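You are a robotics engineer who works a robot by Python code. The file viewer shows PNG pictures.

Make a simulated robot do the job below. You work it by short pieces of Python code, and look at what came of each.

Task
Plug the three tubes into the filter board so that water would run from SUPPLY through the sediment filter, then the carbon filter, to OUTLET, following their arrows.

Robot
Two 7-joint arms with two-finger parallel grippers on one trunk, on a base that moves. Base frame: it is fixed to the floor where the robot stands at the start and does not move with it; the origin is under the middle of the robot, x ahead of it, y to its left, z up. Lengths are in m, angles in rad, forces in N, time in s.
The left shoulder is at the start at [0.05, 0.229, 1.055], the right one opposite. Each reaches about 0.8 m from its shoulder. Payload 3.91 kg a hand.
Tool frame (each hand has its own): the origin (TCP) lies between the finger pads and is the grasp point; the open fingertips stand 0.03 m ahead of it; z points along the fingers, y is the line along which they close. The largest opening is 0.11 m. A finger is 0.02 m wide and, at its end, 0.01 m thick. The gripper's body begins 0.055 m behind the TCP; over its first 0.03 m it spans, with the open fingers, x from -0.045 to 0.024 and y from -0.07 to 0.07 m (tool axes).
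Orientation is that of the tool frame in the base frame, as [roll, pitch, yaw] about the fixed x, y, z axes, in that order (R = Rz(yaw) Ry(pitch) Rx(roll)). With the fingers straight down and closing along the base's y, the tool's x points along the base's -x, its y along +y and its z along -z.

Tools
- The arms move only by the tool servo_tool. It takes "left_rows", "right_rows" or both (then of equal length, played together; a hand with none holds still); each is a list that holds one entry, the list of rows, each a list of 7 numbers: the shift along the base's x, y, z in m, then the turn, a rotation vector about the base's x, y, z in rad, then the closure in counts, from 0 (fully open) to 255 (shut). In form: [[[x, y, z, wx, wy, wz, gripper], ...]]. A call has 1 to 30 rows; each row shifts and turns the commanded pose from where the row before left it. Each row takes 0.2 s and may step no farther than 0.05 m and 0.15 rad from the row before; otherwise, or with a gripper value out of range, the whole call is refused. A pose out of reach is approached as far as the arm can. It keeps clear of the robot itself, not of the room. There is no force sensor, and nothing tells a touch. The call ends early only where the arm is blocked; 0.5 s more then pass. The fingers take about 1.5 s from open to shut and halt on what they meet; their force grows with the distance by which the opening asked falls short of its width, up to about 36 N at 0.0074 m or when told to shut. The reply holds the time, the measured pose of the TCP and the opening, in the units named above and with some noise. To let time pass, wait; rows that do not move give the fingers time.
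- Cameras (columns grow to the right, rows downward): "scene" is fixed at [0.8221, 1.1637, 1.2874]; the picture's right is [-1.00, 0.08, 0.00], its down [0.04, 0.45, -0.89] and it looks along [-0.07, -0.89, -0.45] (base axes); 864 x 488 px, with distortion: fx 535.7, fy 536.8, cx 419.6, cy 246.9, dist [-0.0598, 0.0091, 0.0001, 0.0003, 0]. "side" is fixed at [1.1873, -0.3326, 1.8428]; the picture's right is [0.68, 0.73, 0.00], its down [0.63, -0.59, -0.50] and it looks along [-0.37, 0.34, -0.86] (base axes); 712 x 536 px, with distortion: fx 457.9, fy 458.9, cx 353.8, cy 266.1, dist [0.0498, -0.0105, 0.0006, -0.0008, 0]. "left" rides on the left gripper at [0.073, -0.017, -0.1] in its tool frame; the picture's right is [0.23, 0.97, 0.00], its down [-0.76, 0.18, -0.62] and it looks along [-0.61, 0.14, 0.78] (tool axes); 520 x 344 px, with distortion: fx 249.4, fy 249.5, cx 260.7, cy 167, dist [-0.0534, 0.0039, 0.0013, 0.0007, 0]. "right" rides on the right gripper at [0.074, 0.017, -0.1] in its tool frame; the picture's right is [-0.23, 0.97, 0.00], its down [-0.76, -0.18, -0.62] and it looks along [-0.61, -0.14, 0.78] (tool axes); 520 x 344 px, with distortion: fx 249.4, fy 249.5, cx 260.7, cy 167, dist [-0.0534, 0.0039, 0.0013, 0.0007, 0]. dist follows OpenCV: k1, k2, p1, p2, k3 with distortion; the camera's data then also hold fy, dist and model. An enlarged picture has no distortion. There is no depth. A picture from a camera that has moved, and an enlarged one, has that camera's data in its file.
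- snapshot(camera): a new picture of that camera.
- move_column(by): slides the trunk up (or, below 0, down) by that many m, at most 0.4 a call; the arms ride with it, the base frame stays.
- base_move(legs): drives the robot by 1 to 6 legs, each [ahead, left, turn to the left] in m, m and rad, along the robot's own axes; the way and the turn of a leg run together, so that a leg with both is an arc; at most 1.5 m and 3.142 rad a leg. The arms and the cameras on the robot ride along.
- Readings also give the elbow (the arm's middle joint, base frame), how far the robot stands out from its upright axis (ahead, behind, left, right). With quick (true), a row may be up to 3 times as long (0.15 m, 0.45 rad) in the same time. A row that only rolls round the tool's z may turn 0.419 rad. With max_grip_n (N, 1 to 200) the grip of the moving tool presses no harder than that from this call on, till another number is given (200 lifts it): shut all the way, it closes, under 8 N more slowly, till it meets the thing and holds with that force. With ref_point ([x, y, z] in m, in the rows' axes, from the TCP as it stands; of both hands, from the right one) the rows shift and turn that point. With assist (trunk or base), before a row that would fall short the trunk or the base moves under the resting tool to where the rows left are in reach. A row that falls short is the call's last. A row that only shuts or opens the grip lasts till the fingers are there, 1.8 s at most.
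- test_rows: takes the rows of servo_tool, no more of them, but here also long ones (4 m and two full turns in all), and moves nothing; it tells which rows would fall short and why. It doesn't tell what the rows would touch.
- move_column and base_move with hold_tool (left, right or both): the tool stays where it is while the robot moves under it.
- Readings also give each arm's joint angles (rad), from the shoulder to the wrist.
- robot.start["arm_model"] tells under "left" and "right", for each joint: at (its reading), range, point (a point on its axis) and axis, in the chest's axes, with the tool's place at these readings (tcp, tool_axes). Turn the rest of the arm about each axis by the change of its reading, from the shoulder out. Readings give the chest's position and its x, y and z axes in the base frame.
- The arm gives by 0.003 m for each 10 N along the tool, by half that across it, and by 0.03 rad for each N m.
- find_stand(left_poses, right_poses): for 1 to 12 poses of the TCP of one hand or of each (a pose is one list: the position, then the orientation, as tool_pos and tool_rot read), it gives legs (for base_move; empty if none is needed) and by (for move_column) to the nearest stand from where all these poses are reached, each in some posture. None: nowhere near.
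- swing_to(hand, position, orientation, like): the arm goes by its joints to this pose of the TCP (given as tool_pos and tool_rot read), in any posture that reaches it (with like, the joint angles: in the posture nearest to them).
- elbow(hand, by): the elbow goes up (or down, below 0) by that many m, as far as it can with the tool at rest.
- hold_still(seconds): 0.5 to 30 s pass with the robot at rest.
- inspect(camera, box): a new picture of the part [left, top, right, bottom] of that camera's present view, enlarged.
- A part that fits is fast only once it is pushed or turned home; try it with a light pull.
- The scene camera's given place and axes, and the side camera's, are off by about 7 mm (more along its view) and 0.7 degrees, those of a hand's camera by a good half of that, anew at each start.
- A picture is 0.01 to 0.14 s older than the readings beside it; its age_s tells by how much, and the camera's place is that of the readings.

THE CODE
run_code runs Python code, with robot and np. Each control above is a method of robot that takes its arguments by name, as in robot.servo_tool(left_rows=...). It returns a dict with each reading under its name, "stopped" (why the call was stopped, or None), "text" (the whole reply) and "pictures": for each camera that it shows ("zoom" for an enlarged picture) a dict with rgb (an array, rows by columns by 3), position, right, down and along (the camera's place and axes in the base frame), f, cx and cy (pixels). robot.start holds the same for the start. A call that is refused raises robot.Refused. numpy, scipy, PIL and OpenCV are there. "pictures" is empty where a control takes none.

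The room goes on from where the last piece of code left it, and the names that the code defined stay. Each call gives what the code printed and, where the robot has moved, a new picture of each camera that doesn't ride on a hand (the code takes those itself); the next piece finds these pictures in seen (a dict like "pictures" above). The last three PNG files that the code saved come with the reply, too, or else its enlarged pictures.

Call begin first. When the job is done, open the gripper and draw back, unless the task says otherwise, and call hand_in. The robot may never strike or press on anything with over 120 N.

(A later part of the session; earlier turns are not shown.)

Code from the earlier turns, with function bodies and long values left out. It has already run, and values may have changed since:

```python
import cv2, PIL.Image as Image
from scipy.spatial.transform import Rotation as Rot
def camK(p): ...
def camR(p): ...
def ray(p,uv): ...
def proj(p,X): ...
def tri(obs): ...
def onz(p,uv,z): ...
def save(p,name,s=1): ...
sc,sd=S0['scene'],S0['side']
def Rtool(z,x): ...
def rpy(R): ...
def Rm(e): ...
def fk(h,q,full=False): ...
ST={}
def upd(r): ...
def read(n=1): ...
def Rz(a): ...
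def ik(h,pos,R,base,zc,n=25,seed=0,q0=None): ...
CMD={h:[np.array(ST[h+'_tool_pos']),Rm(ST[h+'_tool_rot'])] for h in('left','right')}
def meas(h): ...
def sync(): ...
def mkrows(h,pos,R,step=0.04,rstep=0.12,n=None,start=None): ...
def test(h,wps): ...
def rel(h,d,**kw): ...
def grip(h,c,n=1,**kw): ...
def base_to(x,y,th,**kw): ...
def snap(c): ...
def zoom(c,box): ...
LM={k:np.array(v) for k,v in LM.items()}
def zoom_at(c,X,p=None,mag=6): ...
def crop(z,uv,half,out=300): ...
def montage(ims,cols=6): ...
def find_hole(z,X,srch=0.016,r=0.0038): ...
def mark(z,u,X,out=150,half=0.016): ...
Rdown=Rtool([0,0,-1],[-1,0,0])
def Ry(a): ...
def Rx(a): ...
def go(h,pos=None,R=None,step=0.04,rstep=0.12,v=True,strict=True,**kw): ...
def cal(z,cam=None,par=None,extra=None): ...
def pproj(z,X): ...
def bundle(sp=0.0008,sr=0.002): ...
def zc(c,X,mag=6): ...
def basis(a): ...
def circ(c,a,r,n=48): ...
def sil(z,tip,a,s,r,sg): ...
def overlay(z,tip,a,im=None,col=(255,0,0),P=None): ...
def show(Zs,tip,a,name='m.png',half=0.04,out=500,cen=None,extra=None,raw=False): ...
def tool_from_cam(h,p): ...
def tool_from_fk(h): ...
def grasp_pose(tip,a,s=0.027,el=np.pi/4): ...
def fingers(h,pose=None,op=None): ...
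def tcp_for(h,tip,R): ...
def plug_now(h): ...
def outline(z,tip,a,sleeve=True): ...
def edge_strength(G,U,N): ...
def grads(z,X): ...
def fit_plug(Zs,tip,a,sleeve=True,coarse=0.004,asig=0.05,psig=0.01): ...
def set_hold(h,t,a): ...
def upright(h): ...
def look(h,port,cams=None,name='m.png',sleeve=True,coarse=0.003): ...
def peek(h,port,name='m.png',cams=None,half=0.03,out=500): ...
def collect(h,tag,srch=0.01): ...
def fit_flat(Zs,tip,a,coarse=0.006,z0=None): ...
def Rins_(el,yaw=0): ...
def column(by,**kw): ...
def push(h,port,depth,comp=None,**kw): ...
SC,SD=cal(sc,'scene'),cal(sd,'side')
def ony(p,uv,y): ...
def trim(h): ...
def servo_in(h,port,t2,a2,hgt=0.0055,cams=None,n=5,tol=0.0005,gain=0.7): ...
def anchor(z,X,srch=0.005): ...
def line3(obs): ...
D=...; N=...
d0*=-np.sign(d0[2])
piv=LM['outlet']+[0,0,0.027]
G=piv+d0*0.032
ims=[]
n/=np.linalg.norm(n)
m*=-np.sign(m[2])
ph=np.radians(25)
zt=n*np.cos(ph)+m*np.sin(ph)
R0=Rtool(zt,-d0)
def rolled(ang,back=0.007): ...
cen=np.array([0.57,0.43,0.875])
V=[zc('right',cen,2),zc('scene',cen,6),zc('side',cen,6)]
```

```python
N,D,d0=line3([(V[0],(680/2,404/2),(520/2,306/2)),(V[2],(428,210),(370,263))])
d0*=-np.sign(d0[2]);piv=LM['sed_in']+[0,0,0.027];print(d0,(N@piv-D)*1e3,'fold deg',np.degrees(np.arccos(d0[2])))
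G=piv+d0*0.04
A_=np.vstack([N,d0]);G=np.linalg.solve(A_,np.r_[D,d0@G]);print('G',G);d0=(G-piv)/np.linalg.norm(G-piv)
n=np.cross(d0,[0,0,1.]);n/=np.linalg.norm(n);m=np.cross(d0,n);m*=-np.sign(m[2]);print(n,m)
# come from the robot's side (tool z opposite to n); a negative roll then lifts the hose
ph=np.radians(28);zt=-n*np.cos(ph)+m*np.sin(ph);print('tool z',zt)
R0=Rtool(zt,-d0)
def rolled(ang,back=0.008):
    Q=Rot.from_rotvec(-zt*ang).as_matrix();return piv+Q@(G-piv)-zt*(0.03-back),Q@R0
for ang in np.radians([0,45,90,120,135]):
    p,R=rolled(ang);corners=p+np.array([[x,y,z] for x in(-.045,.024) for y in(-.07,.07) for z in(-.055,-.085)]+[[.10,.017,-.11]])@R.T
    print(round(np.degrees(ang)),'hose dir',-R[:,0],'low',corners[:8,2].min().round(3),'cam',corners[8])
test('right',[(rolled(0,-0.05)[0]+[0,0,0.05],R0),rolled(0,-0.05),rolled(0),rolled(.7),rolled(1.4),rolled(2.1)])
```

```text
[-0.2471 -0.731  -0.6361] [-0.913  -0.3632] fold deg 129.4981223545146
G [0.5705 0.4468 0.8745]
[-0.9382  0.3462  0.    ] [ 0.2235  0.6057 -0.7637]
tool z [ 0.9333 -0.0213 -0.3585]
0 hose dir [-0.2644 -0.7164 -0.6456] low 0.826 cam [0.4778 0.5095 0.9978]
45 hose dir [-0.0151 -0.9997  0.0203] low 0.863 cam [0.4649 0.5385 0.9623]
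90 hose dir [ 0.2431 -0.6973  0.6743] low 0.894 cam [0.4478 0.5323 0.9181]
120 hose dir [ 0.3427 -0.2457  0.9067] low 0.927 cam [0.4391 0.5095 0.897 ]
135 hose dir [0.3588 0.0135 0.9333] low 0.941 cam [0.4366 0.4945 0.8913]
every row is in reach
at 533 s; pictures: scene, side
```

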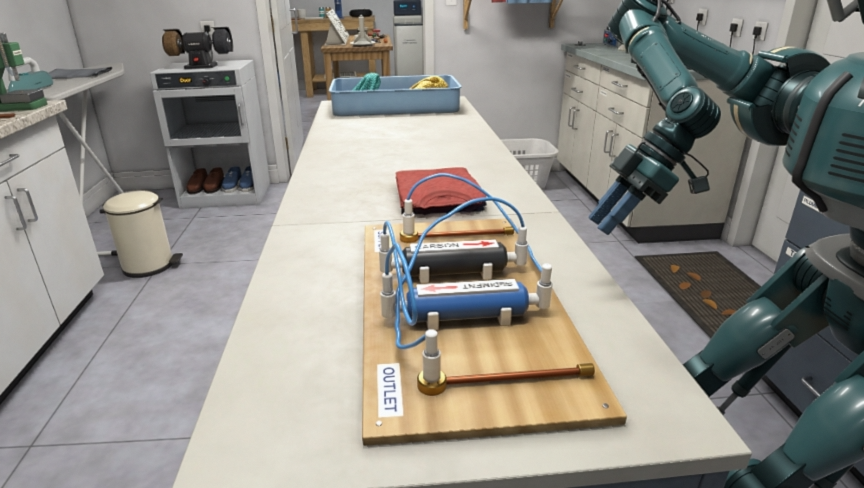

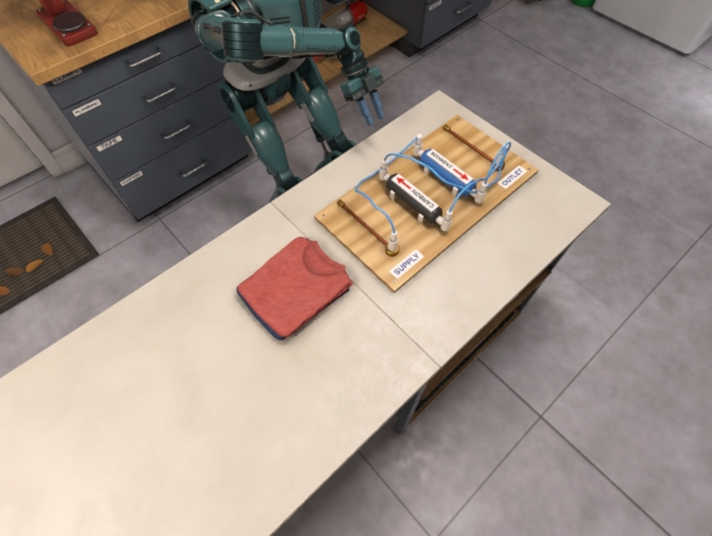

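```python
G=piv+d0*0.05
grip('right',218)
go('right',rolled(0,-0.05)[0]+[0,0,0.05],R0)
go('right',rolled(0,-0.015)[0],R0,step=0.015);trim('right')
go('right',rolled(0,-0.008)[0],R0,step=0.004)
Zs=[zc('right',G,3),zc('scene',G,6),zc('side',G,6)]
def views(Zs,cen,half=0.06,out=500,extra=()):
    ims=[]
    for z in Zs:
        im=z['rgb'].copy()
        for X in extra: cv2.polylines(im,[np.round(proj(z,X)*16).astype(np.int32)],False,(0,255,0),1,cv2.LINE_AA,4)
        zz=dict(z);zz['rgb']=im;ims.append(crop(zz,proj(z,cen)[0],half*z['f']/((cen-z['position'])@z['along']),out))
    return np.hstack(ims)
save(views(Zs,G,extra=fingers('right',rolled(0))),'m.png')
```

```text
right opening 0.0155
right at [0.496  0.4428 0.9452] err mm [ 2.8  1.4 -1.5] rot err [ 0.003 -0.005  0.003] open 0.0155 q [ 1.64  0.17 -1.87  1.96 -2.76  1.69  1.13] chest z 1.0832
right at [0.5259 0.4419 0.8814] err mm [ 0.1  1.2 -2.7] rot err [ 0.001 -0.003  0.004] open 0.0155 q [ 1.61  0.1  -2.06  1.78 -2.82  1.53  1.27] chest z 1.0891
  trim [array([ 0.1,  1. , -2.7]), array([-0.2,  3.9, -2. ]), array([-0.8,  1.3, -1.9])] [ 0.    -0.003  0.005]
right at [0.5332 0.4395 0.8817] err mm [ 0.8 -1.   0.1] rot err [ 0.003  0.007 -0.006] open 0.0155 q [ 1.61  0.11 -2.06  1.76 -2.81  1.51  1.26] chest z 1.0891
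at 541 s; pictures: scene, side, m.png
```

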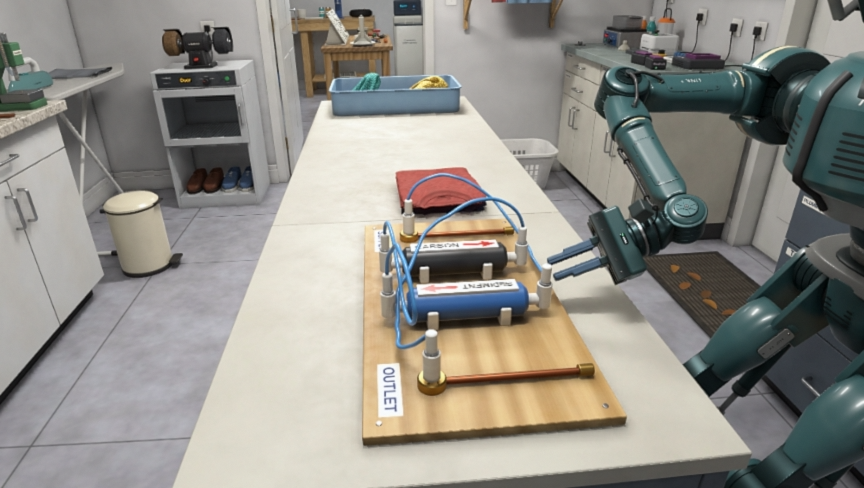

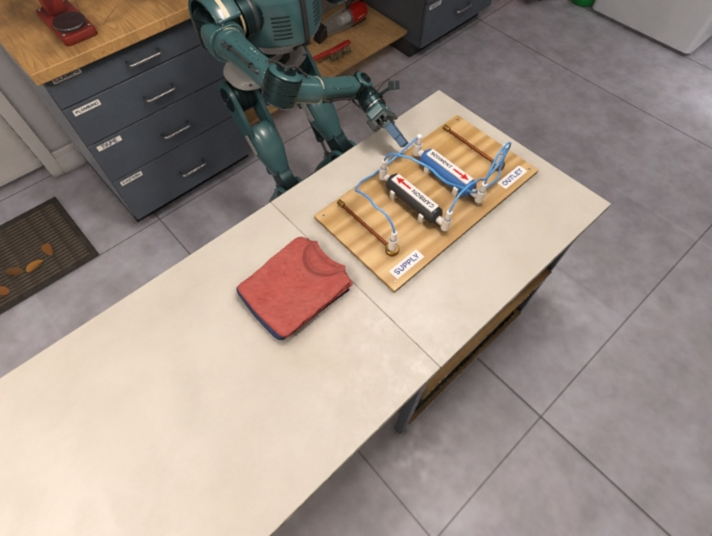

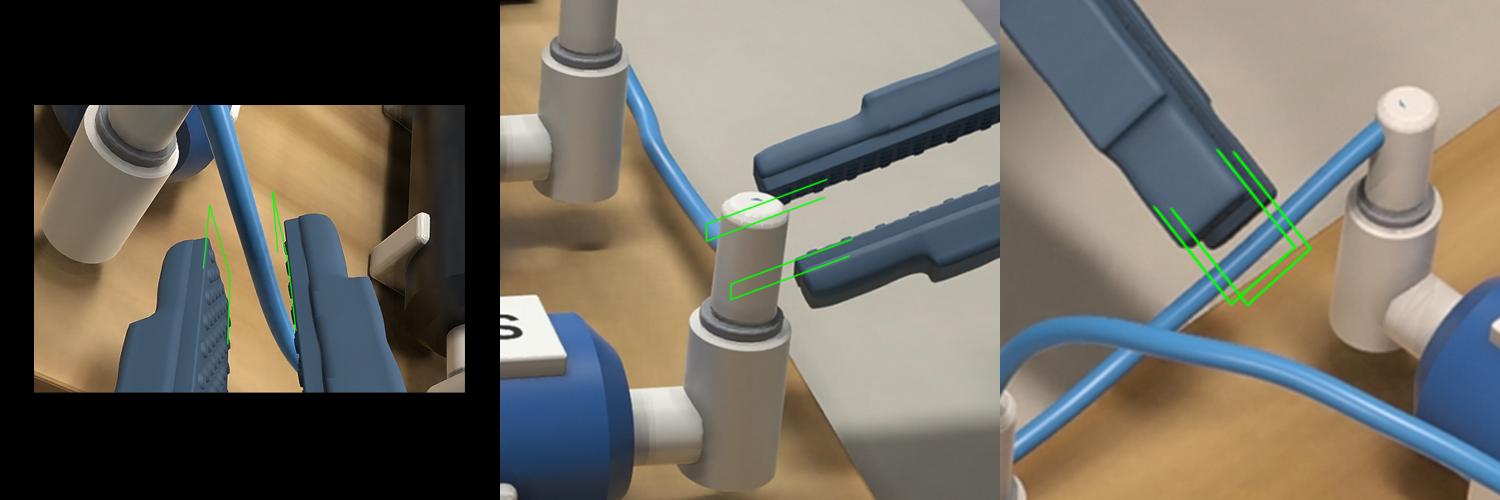

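```python
go('right',*rolled(0),step=0.004)
grip('right',255,max_grip_n=3);upd(robot.hold_still(seconds=1.0));print(ST['right_opening'])
def roll_to(a0,a1,h='right'):
    rows=[];s=CMD[h]
    for ang in np.linspace(a0,a1,int(abs(a1-a0)/0.08)+2)[1:]:
        r,p,R=mkrows(h,*rolled(ang),n=1,start=s);rows+=r;s=(p,R)
    r=upd(robot.servo_tool(**{h+'_rows':[rows]}));CMD[h]=list(s)
    print(r['text'].split('time:')[0],np.round((meas(h)[0]-s[0])*1e3,1),ST[h+'_opening'],ST[h+'_joint angles'])
rows=[views([zc('right',G,2),zc('scene',piv,5),zc('side',piv,6)],piv,half=0.08,out=450)]
roll_to(0,np.radians(65))
rows.append(views([zc('right',piv,2),zc('scene',piv,5),zc('side',piv,6)],piv,half=0.08,out=450))
save(np.vstack(rows),'m.png')
```

```text
right at [0.5486 0.44   0.8786] err mm [ 1.3 -0.2  2.7] rot err [ 0.003  0.007 -0.006] open 0.0155 q [ 1.6   0.1  -2.07  1.7  -2.82  1.46  1.25] chest z 1.0918
right opening 0.0054
0.0056
 [0.6 1.  1.1] 0.0056 [1.937, -0.007, -2.309, 1.728, -2.56, 1.267, 0.33]
at 548 s; pictures: scene, side, m.png
```

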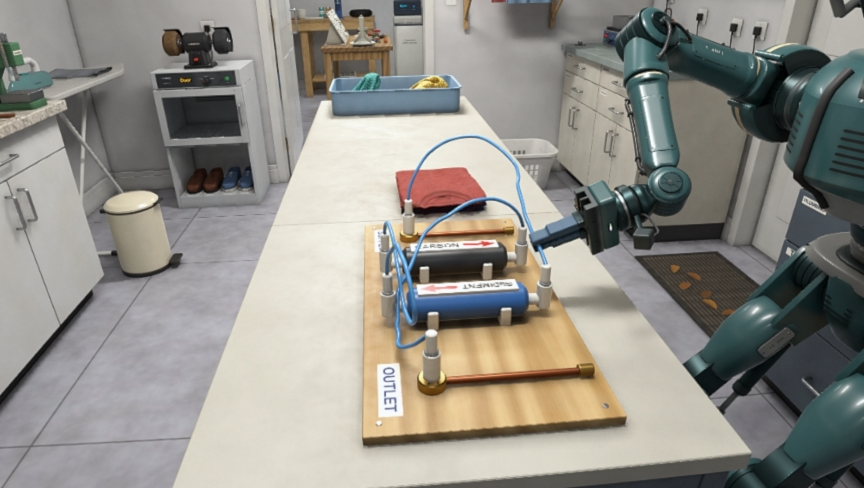

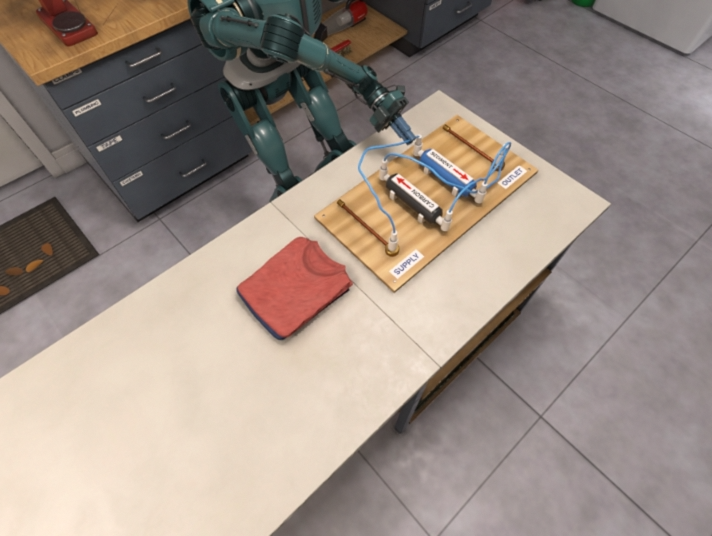

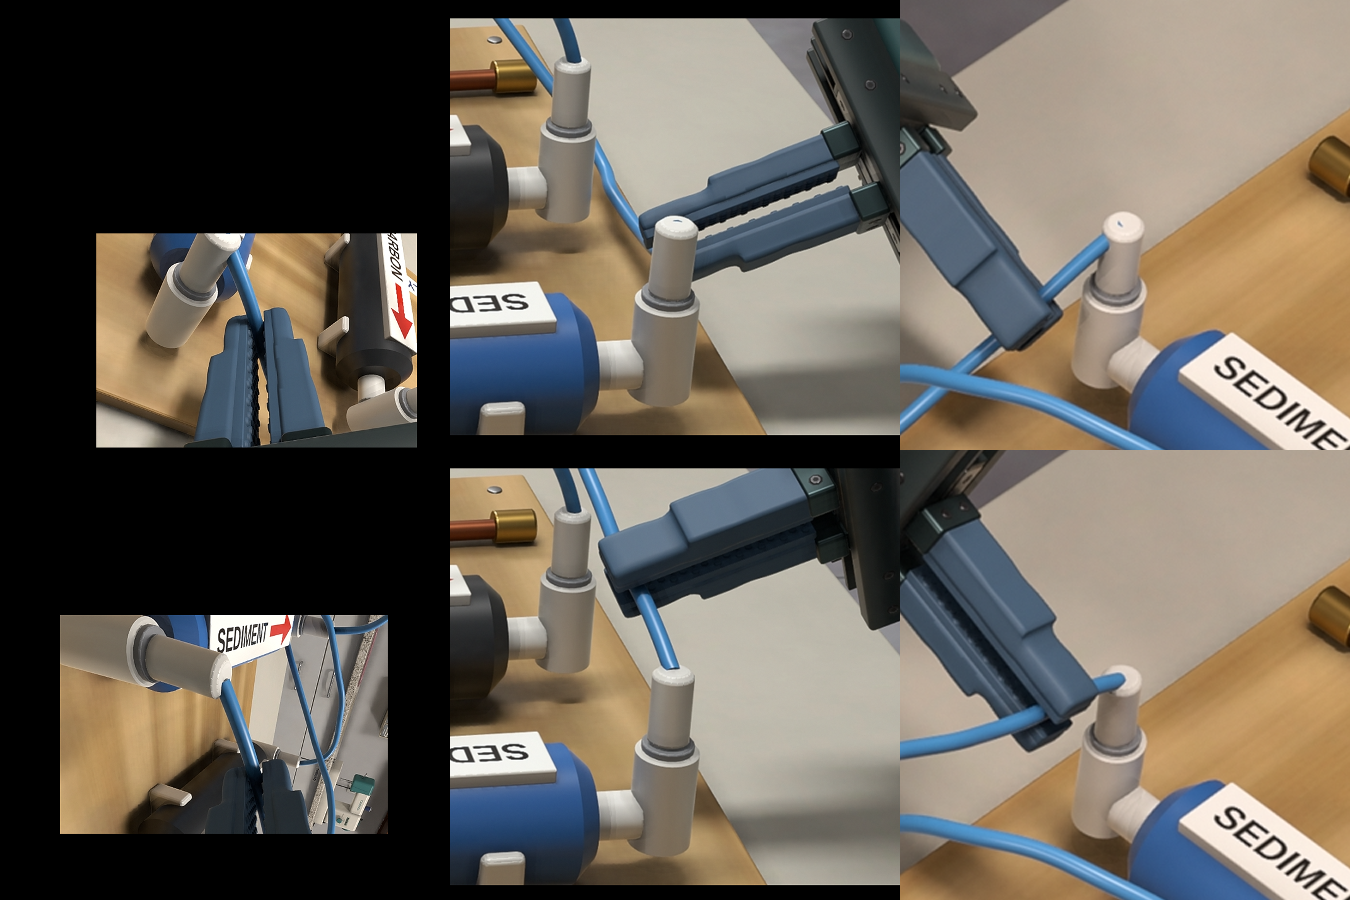

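```python
test('right',[rolled(1.5),rolled(1.9),rolled(2.3)])
roll_to(np.radians(65),np.radians(132))
upd(robot.hold_still(seconds=2))
pv=piv+[0,0,0.03]
rows=[views([zc('right',pv,2),zc('scene',pv,4),zc('side',pv,5)],pv,half=0.09,out=450)]
grip('right',185);upd(robot.hold_still(seconds=2))
rows.append(views([zc('right',pv,2),zc('scene',pv,4),zc('side',pv,5)],pv,half=0.09,out=450))
save(np.vstack(rows),'m.png')
```

```text
every row is in reach
 [ 1.2 -1.3  0.9] 0.0056 [1.99, -0.124, -2.274, 1.58, -2.412, 1.206, -0.925]
right opening 0.031
at 556 s; pictures: scene, side, m.png
```

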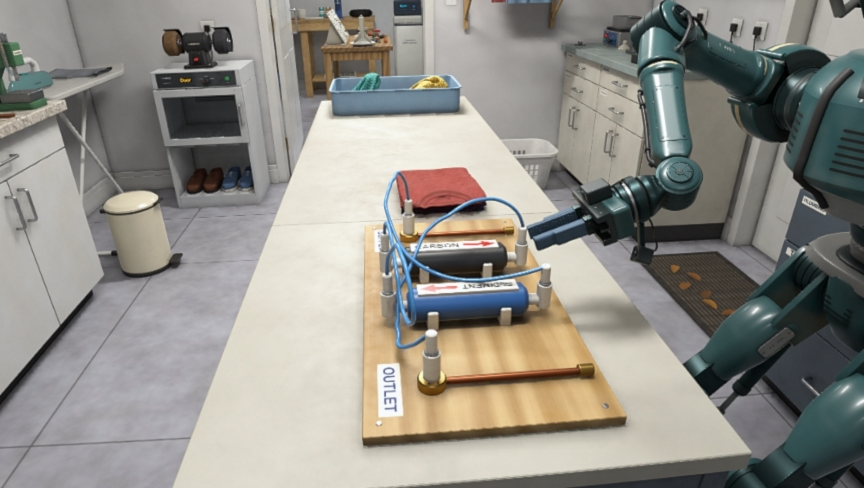

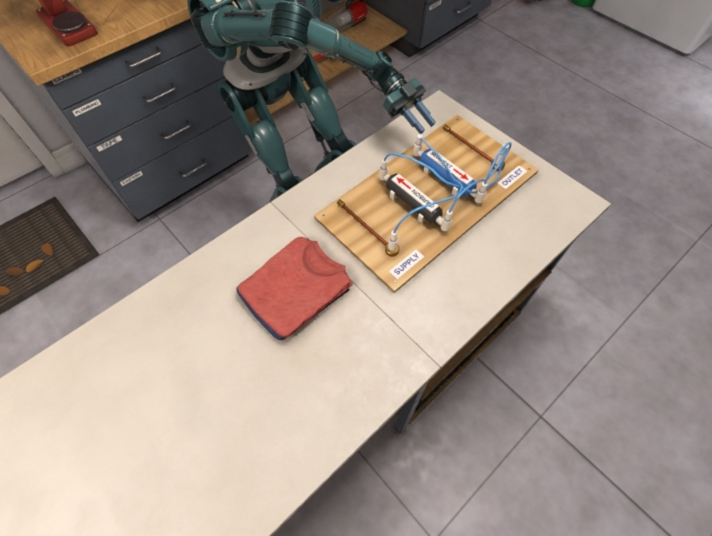

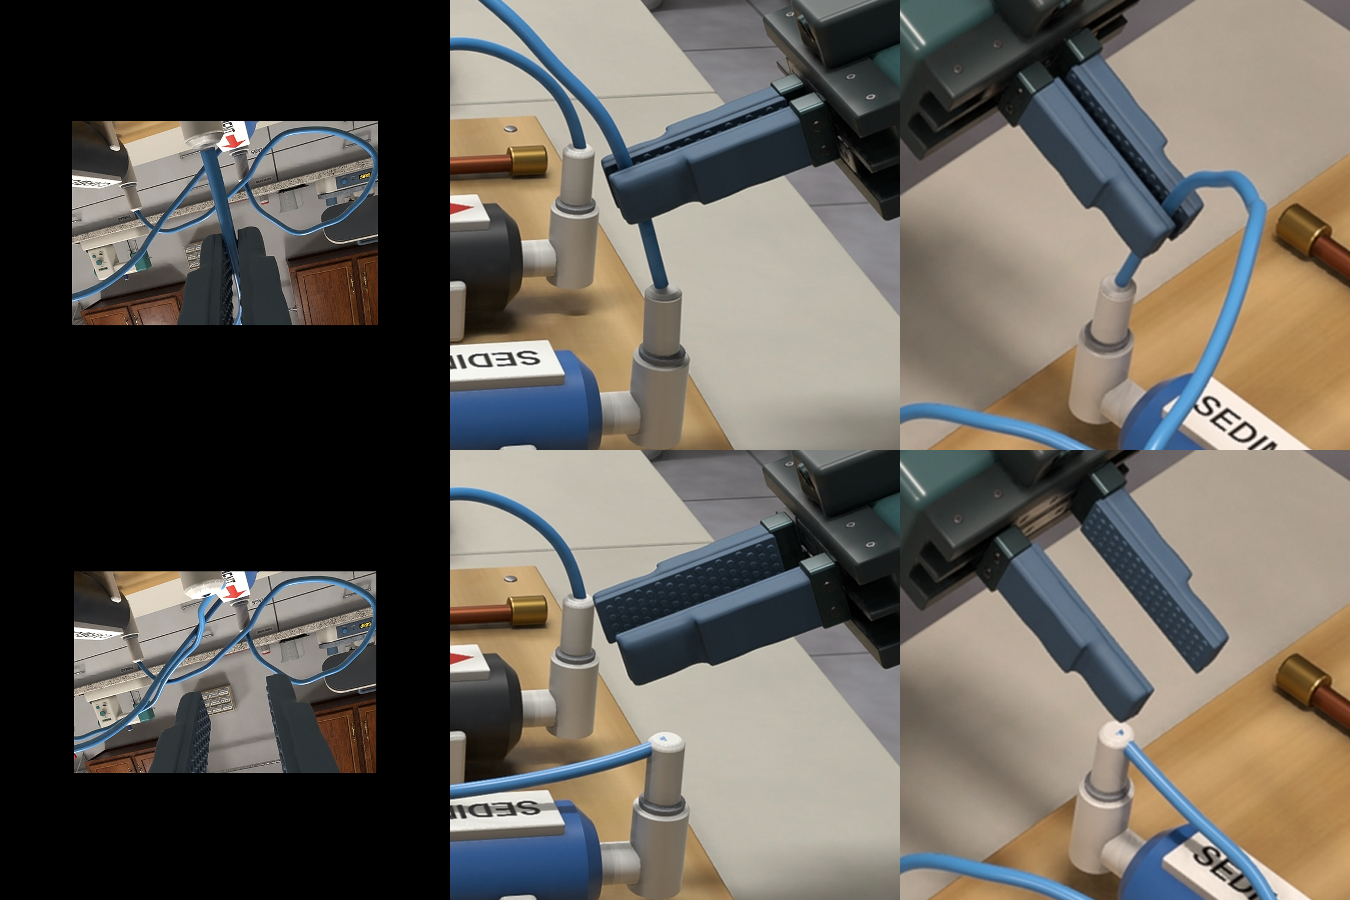

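```python
go('right',CMD['right'][0]-0.06*CMD['right'][1][:,2]+[0,0,0.02],None,step=0.02)
go('right',[0.42,0.30,1.05],Rins_(np.radians(30)))
go('right',[0.38,0.14,1.12],Rdown)
grip('right',0,max_grip_n=200);grip('left',0)
base_to(-0.03,0.42,0)
upd(robot.hold_still(seconds=5))
order=['supply','sed_in','sed_out','carb_in','carb_out','outlet']
top=[];bot=[]
for k in order:
    im=peek('right',k,None,cams=('scene','side'),half=0.028,out=260).copy();cv2.putText(im,k,(4,18),0,0.6,(0,0,0),2);top.append(im[:,:260]);bot.append(im[:,260:])
save(np.vstack([np.hstack(top),np.hstack(bot)]),'m.png')
save(zoom('side',[320,90,560,300]),'side.png')
now=snap('side');nsc=snap('scene')
def redmask(p,box):
    im=p['rgb'].astype(int);m=(im[...,0]>im[...,1]*1.45)&(im[...,0]>90);M=np.zeros_like(m);M[box[1]:box[3],box[0]:box[2]]=True
    ys,xs=np.nonzero(m&M);return np.c_[xs,ys].astype(np.float32)
for p in(sd,now):
    U=redmask(p,(225,228,360,345));print(len(U),onz(SD,tuple(U.mean(0).astype(float)),0.84),cv2.minAreaRect(U)[2])
save(np.hstack([sc['rgb'][60:460,300:660],nsc['rgb'][60:460,300:660]]),'cmp.png',1.8)
```

```text
right at [0.5233 0.4737 0.9968] err mm [ 0.9 -1.6  0.5] rot err [ 0.007 -0.009 -0.003] open 0.031 q [ 2.14 -0.09 -2.17  1.8  -2.32  1.33 -0.9 ] chest z 1.0849
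right at [0.4203 0.3007 1.0509] err mm [0.3 0.7 0.9] rot err [ 0.004 -0.007 -0.002] open 0.031 q [ 2.43  0.65 -2.03  2.17 -1.49  1.23 -1.67] chest z 1.0853
right at [0.3802 0.1413 1.1168] err mm [ 0.2  1.3 -3.2] rot err [ 0.01  -0.003  0.001] open 0.031 q [ 2.53  1.01 -2.03  1.86 -1.    1.79 -2.32] chest z 1.0875
right opening 0.1102
left opening 0.11
base [-0.0274, 0.4164, -0.002] stands out [0.424, 0.295, 0.571, 0.551]
6484 [ 0.69   -0.0809  0.84  ] 50.630680084228516
6518 [ 0.6919 -0.0809  0.84  ] 50.47736740112305
at 569 s; pictures: scene, side, m.png, side.png, cmp.png
```

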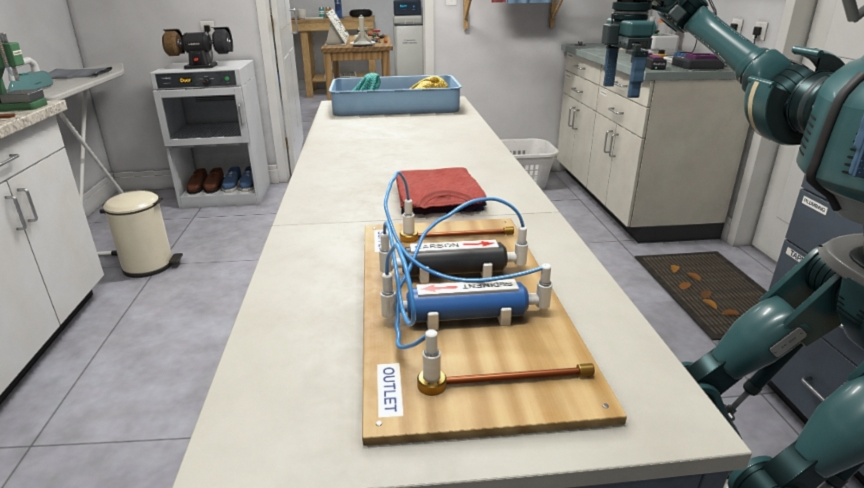

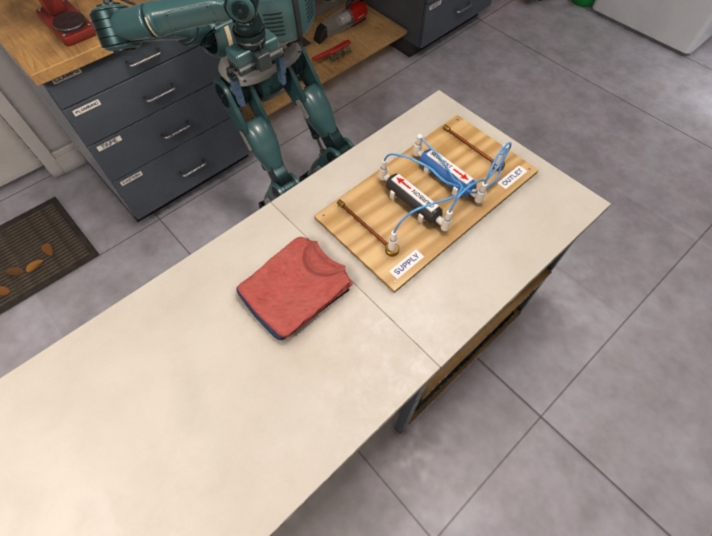

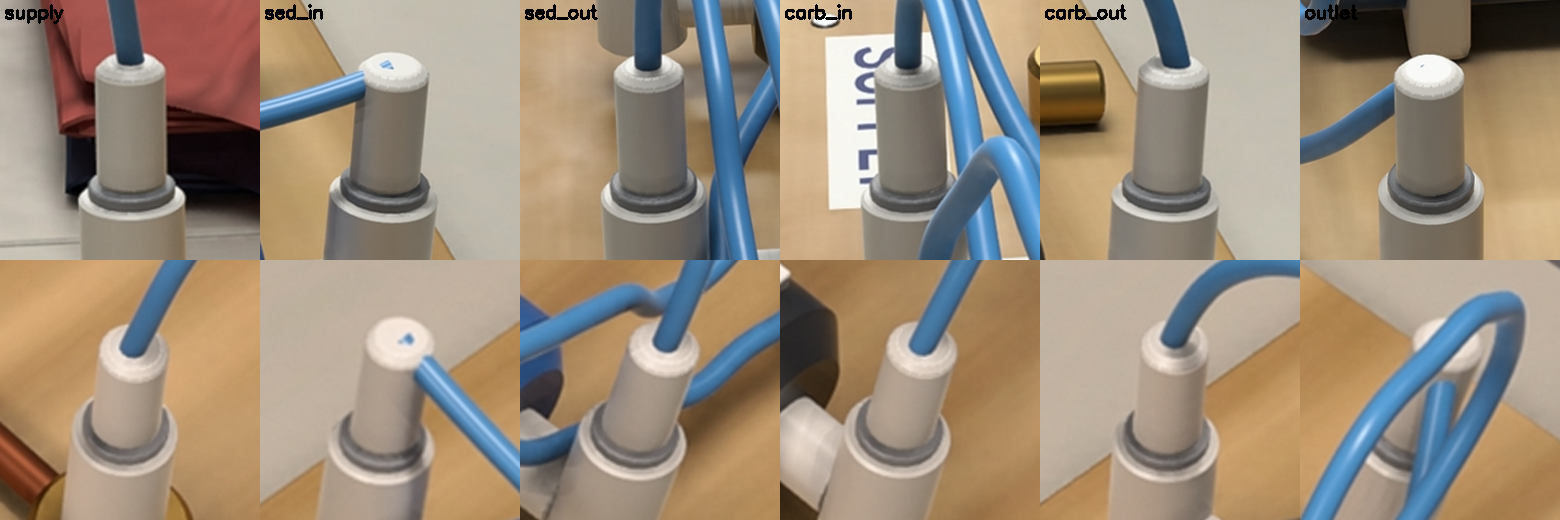

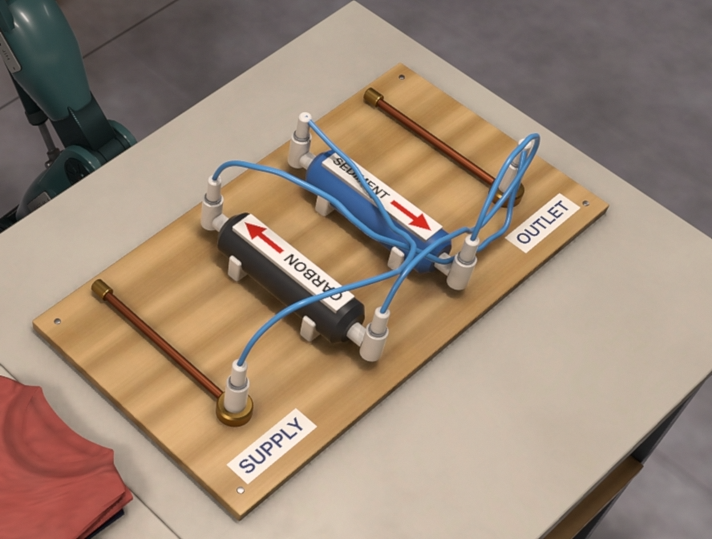

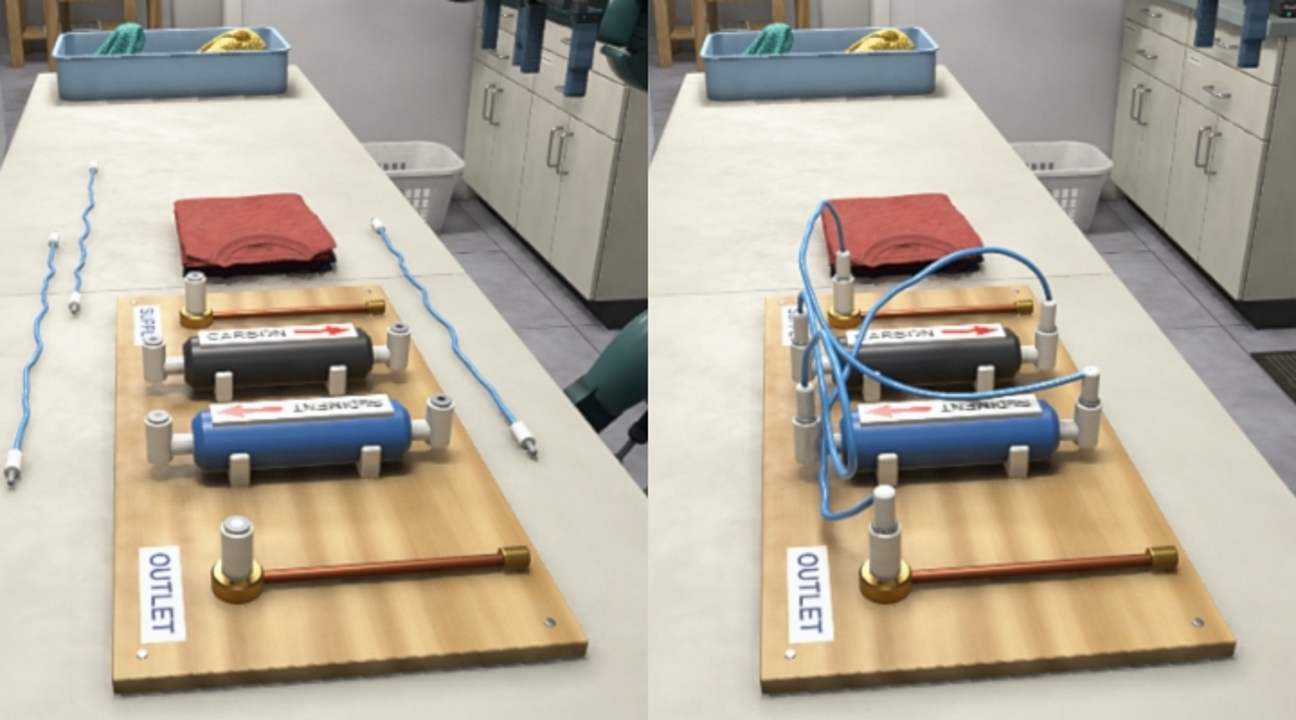

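Request:
hand_in()

```text
Handed in.
```

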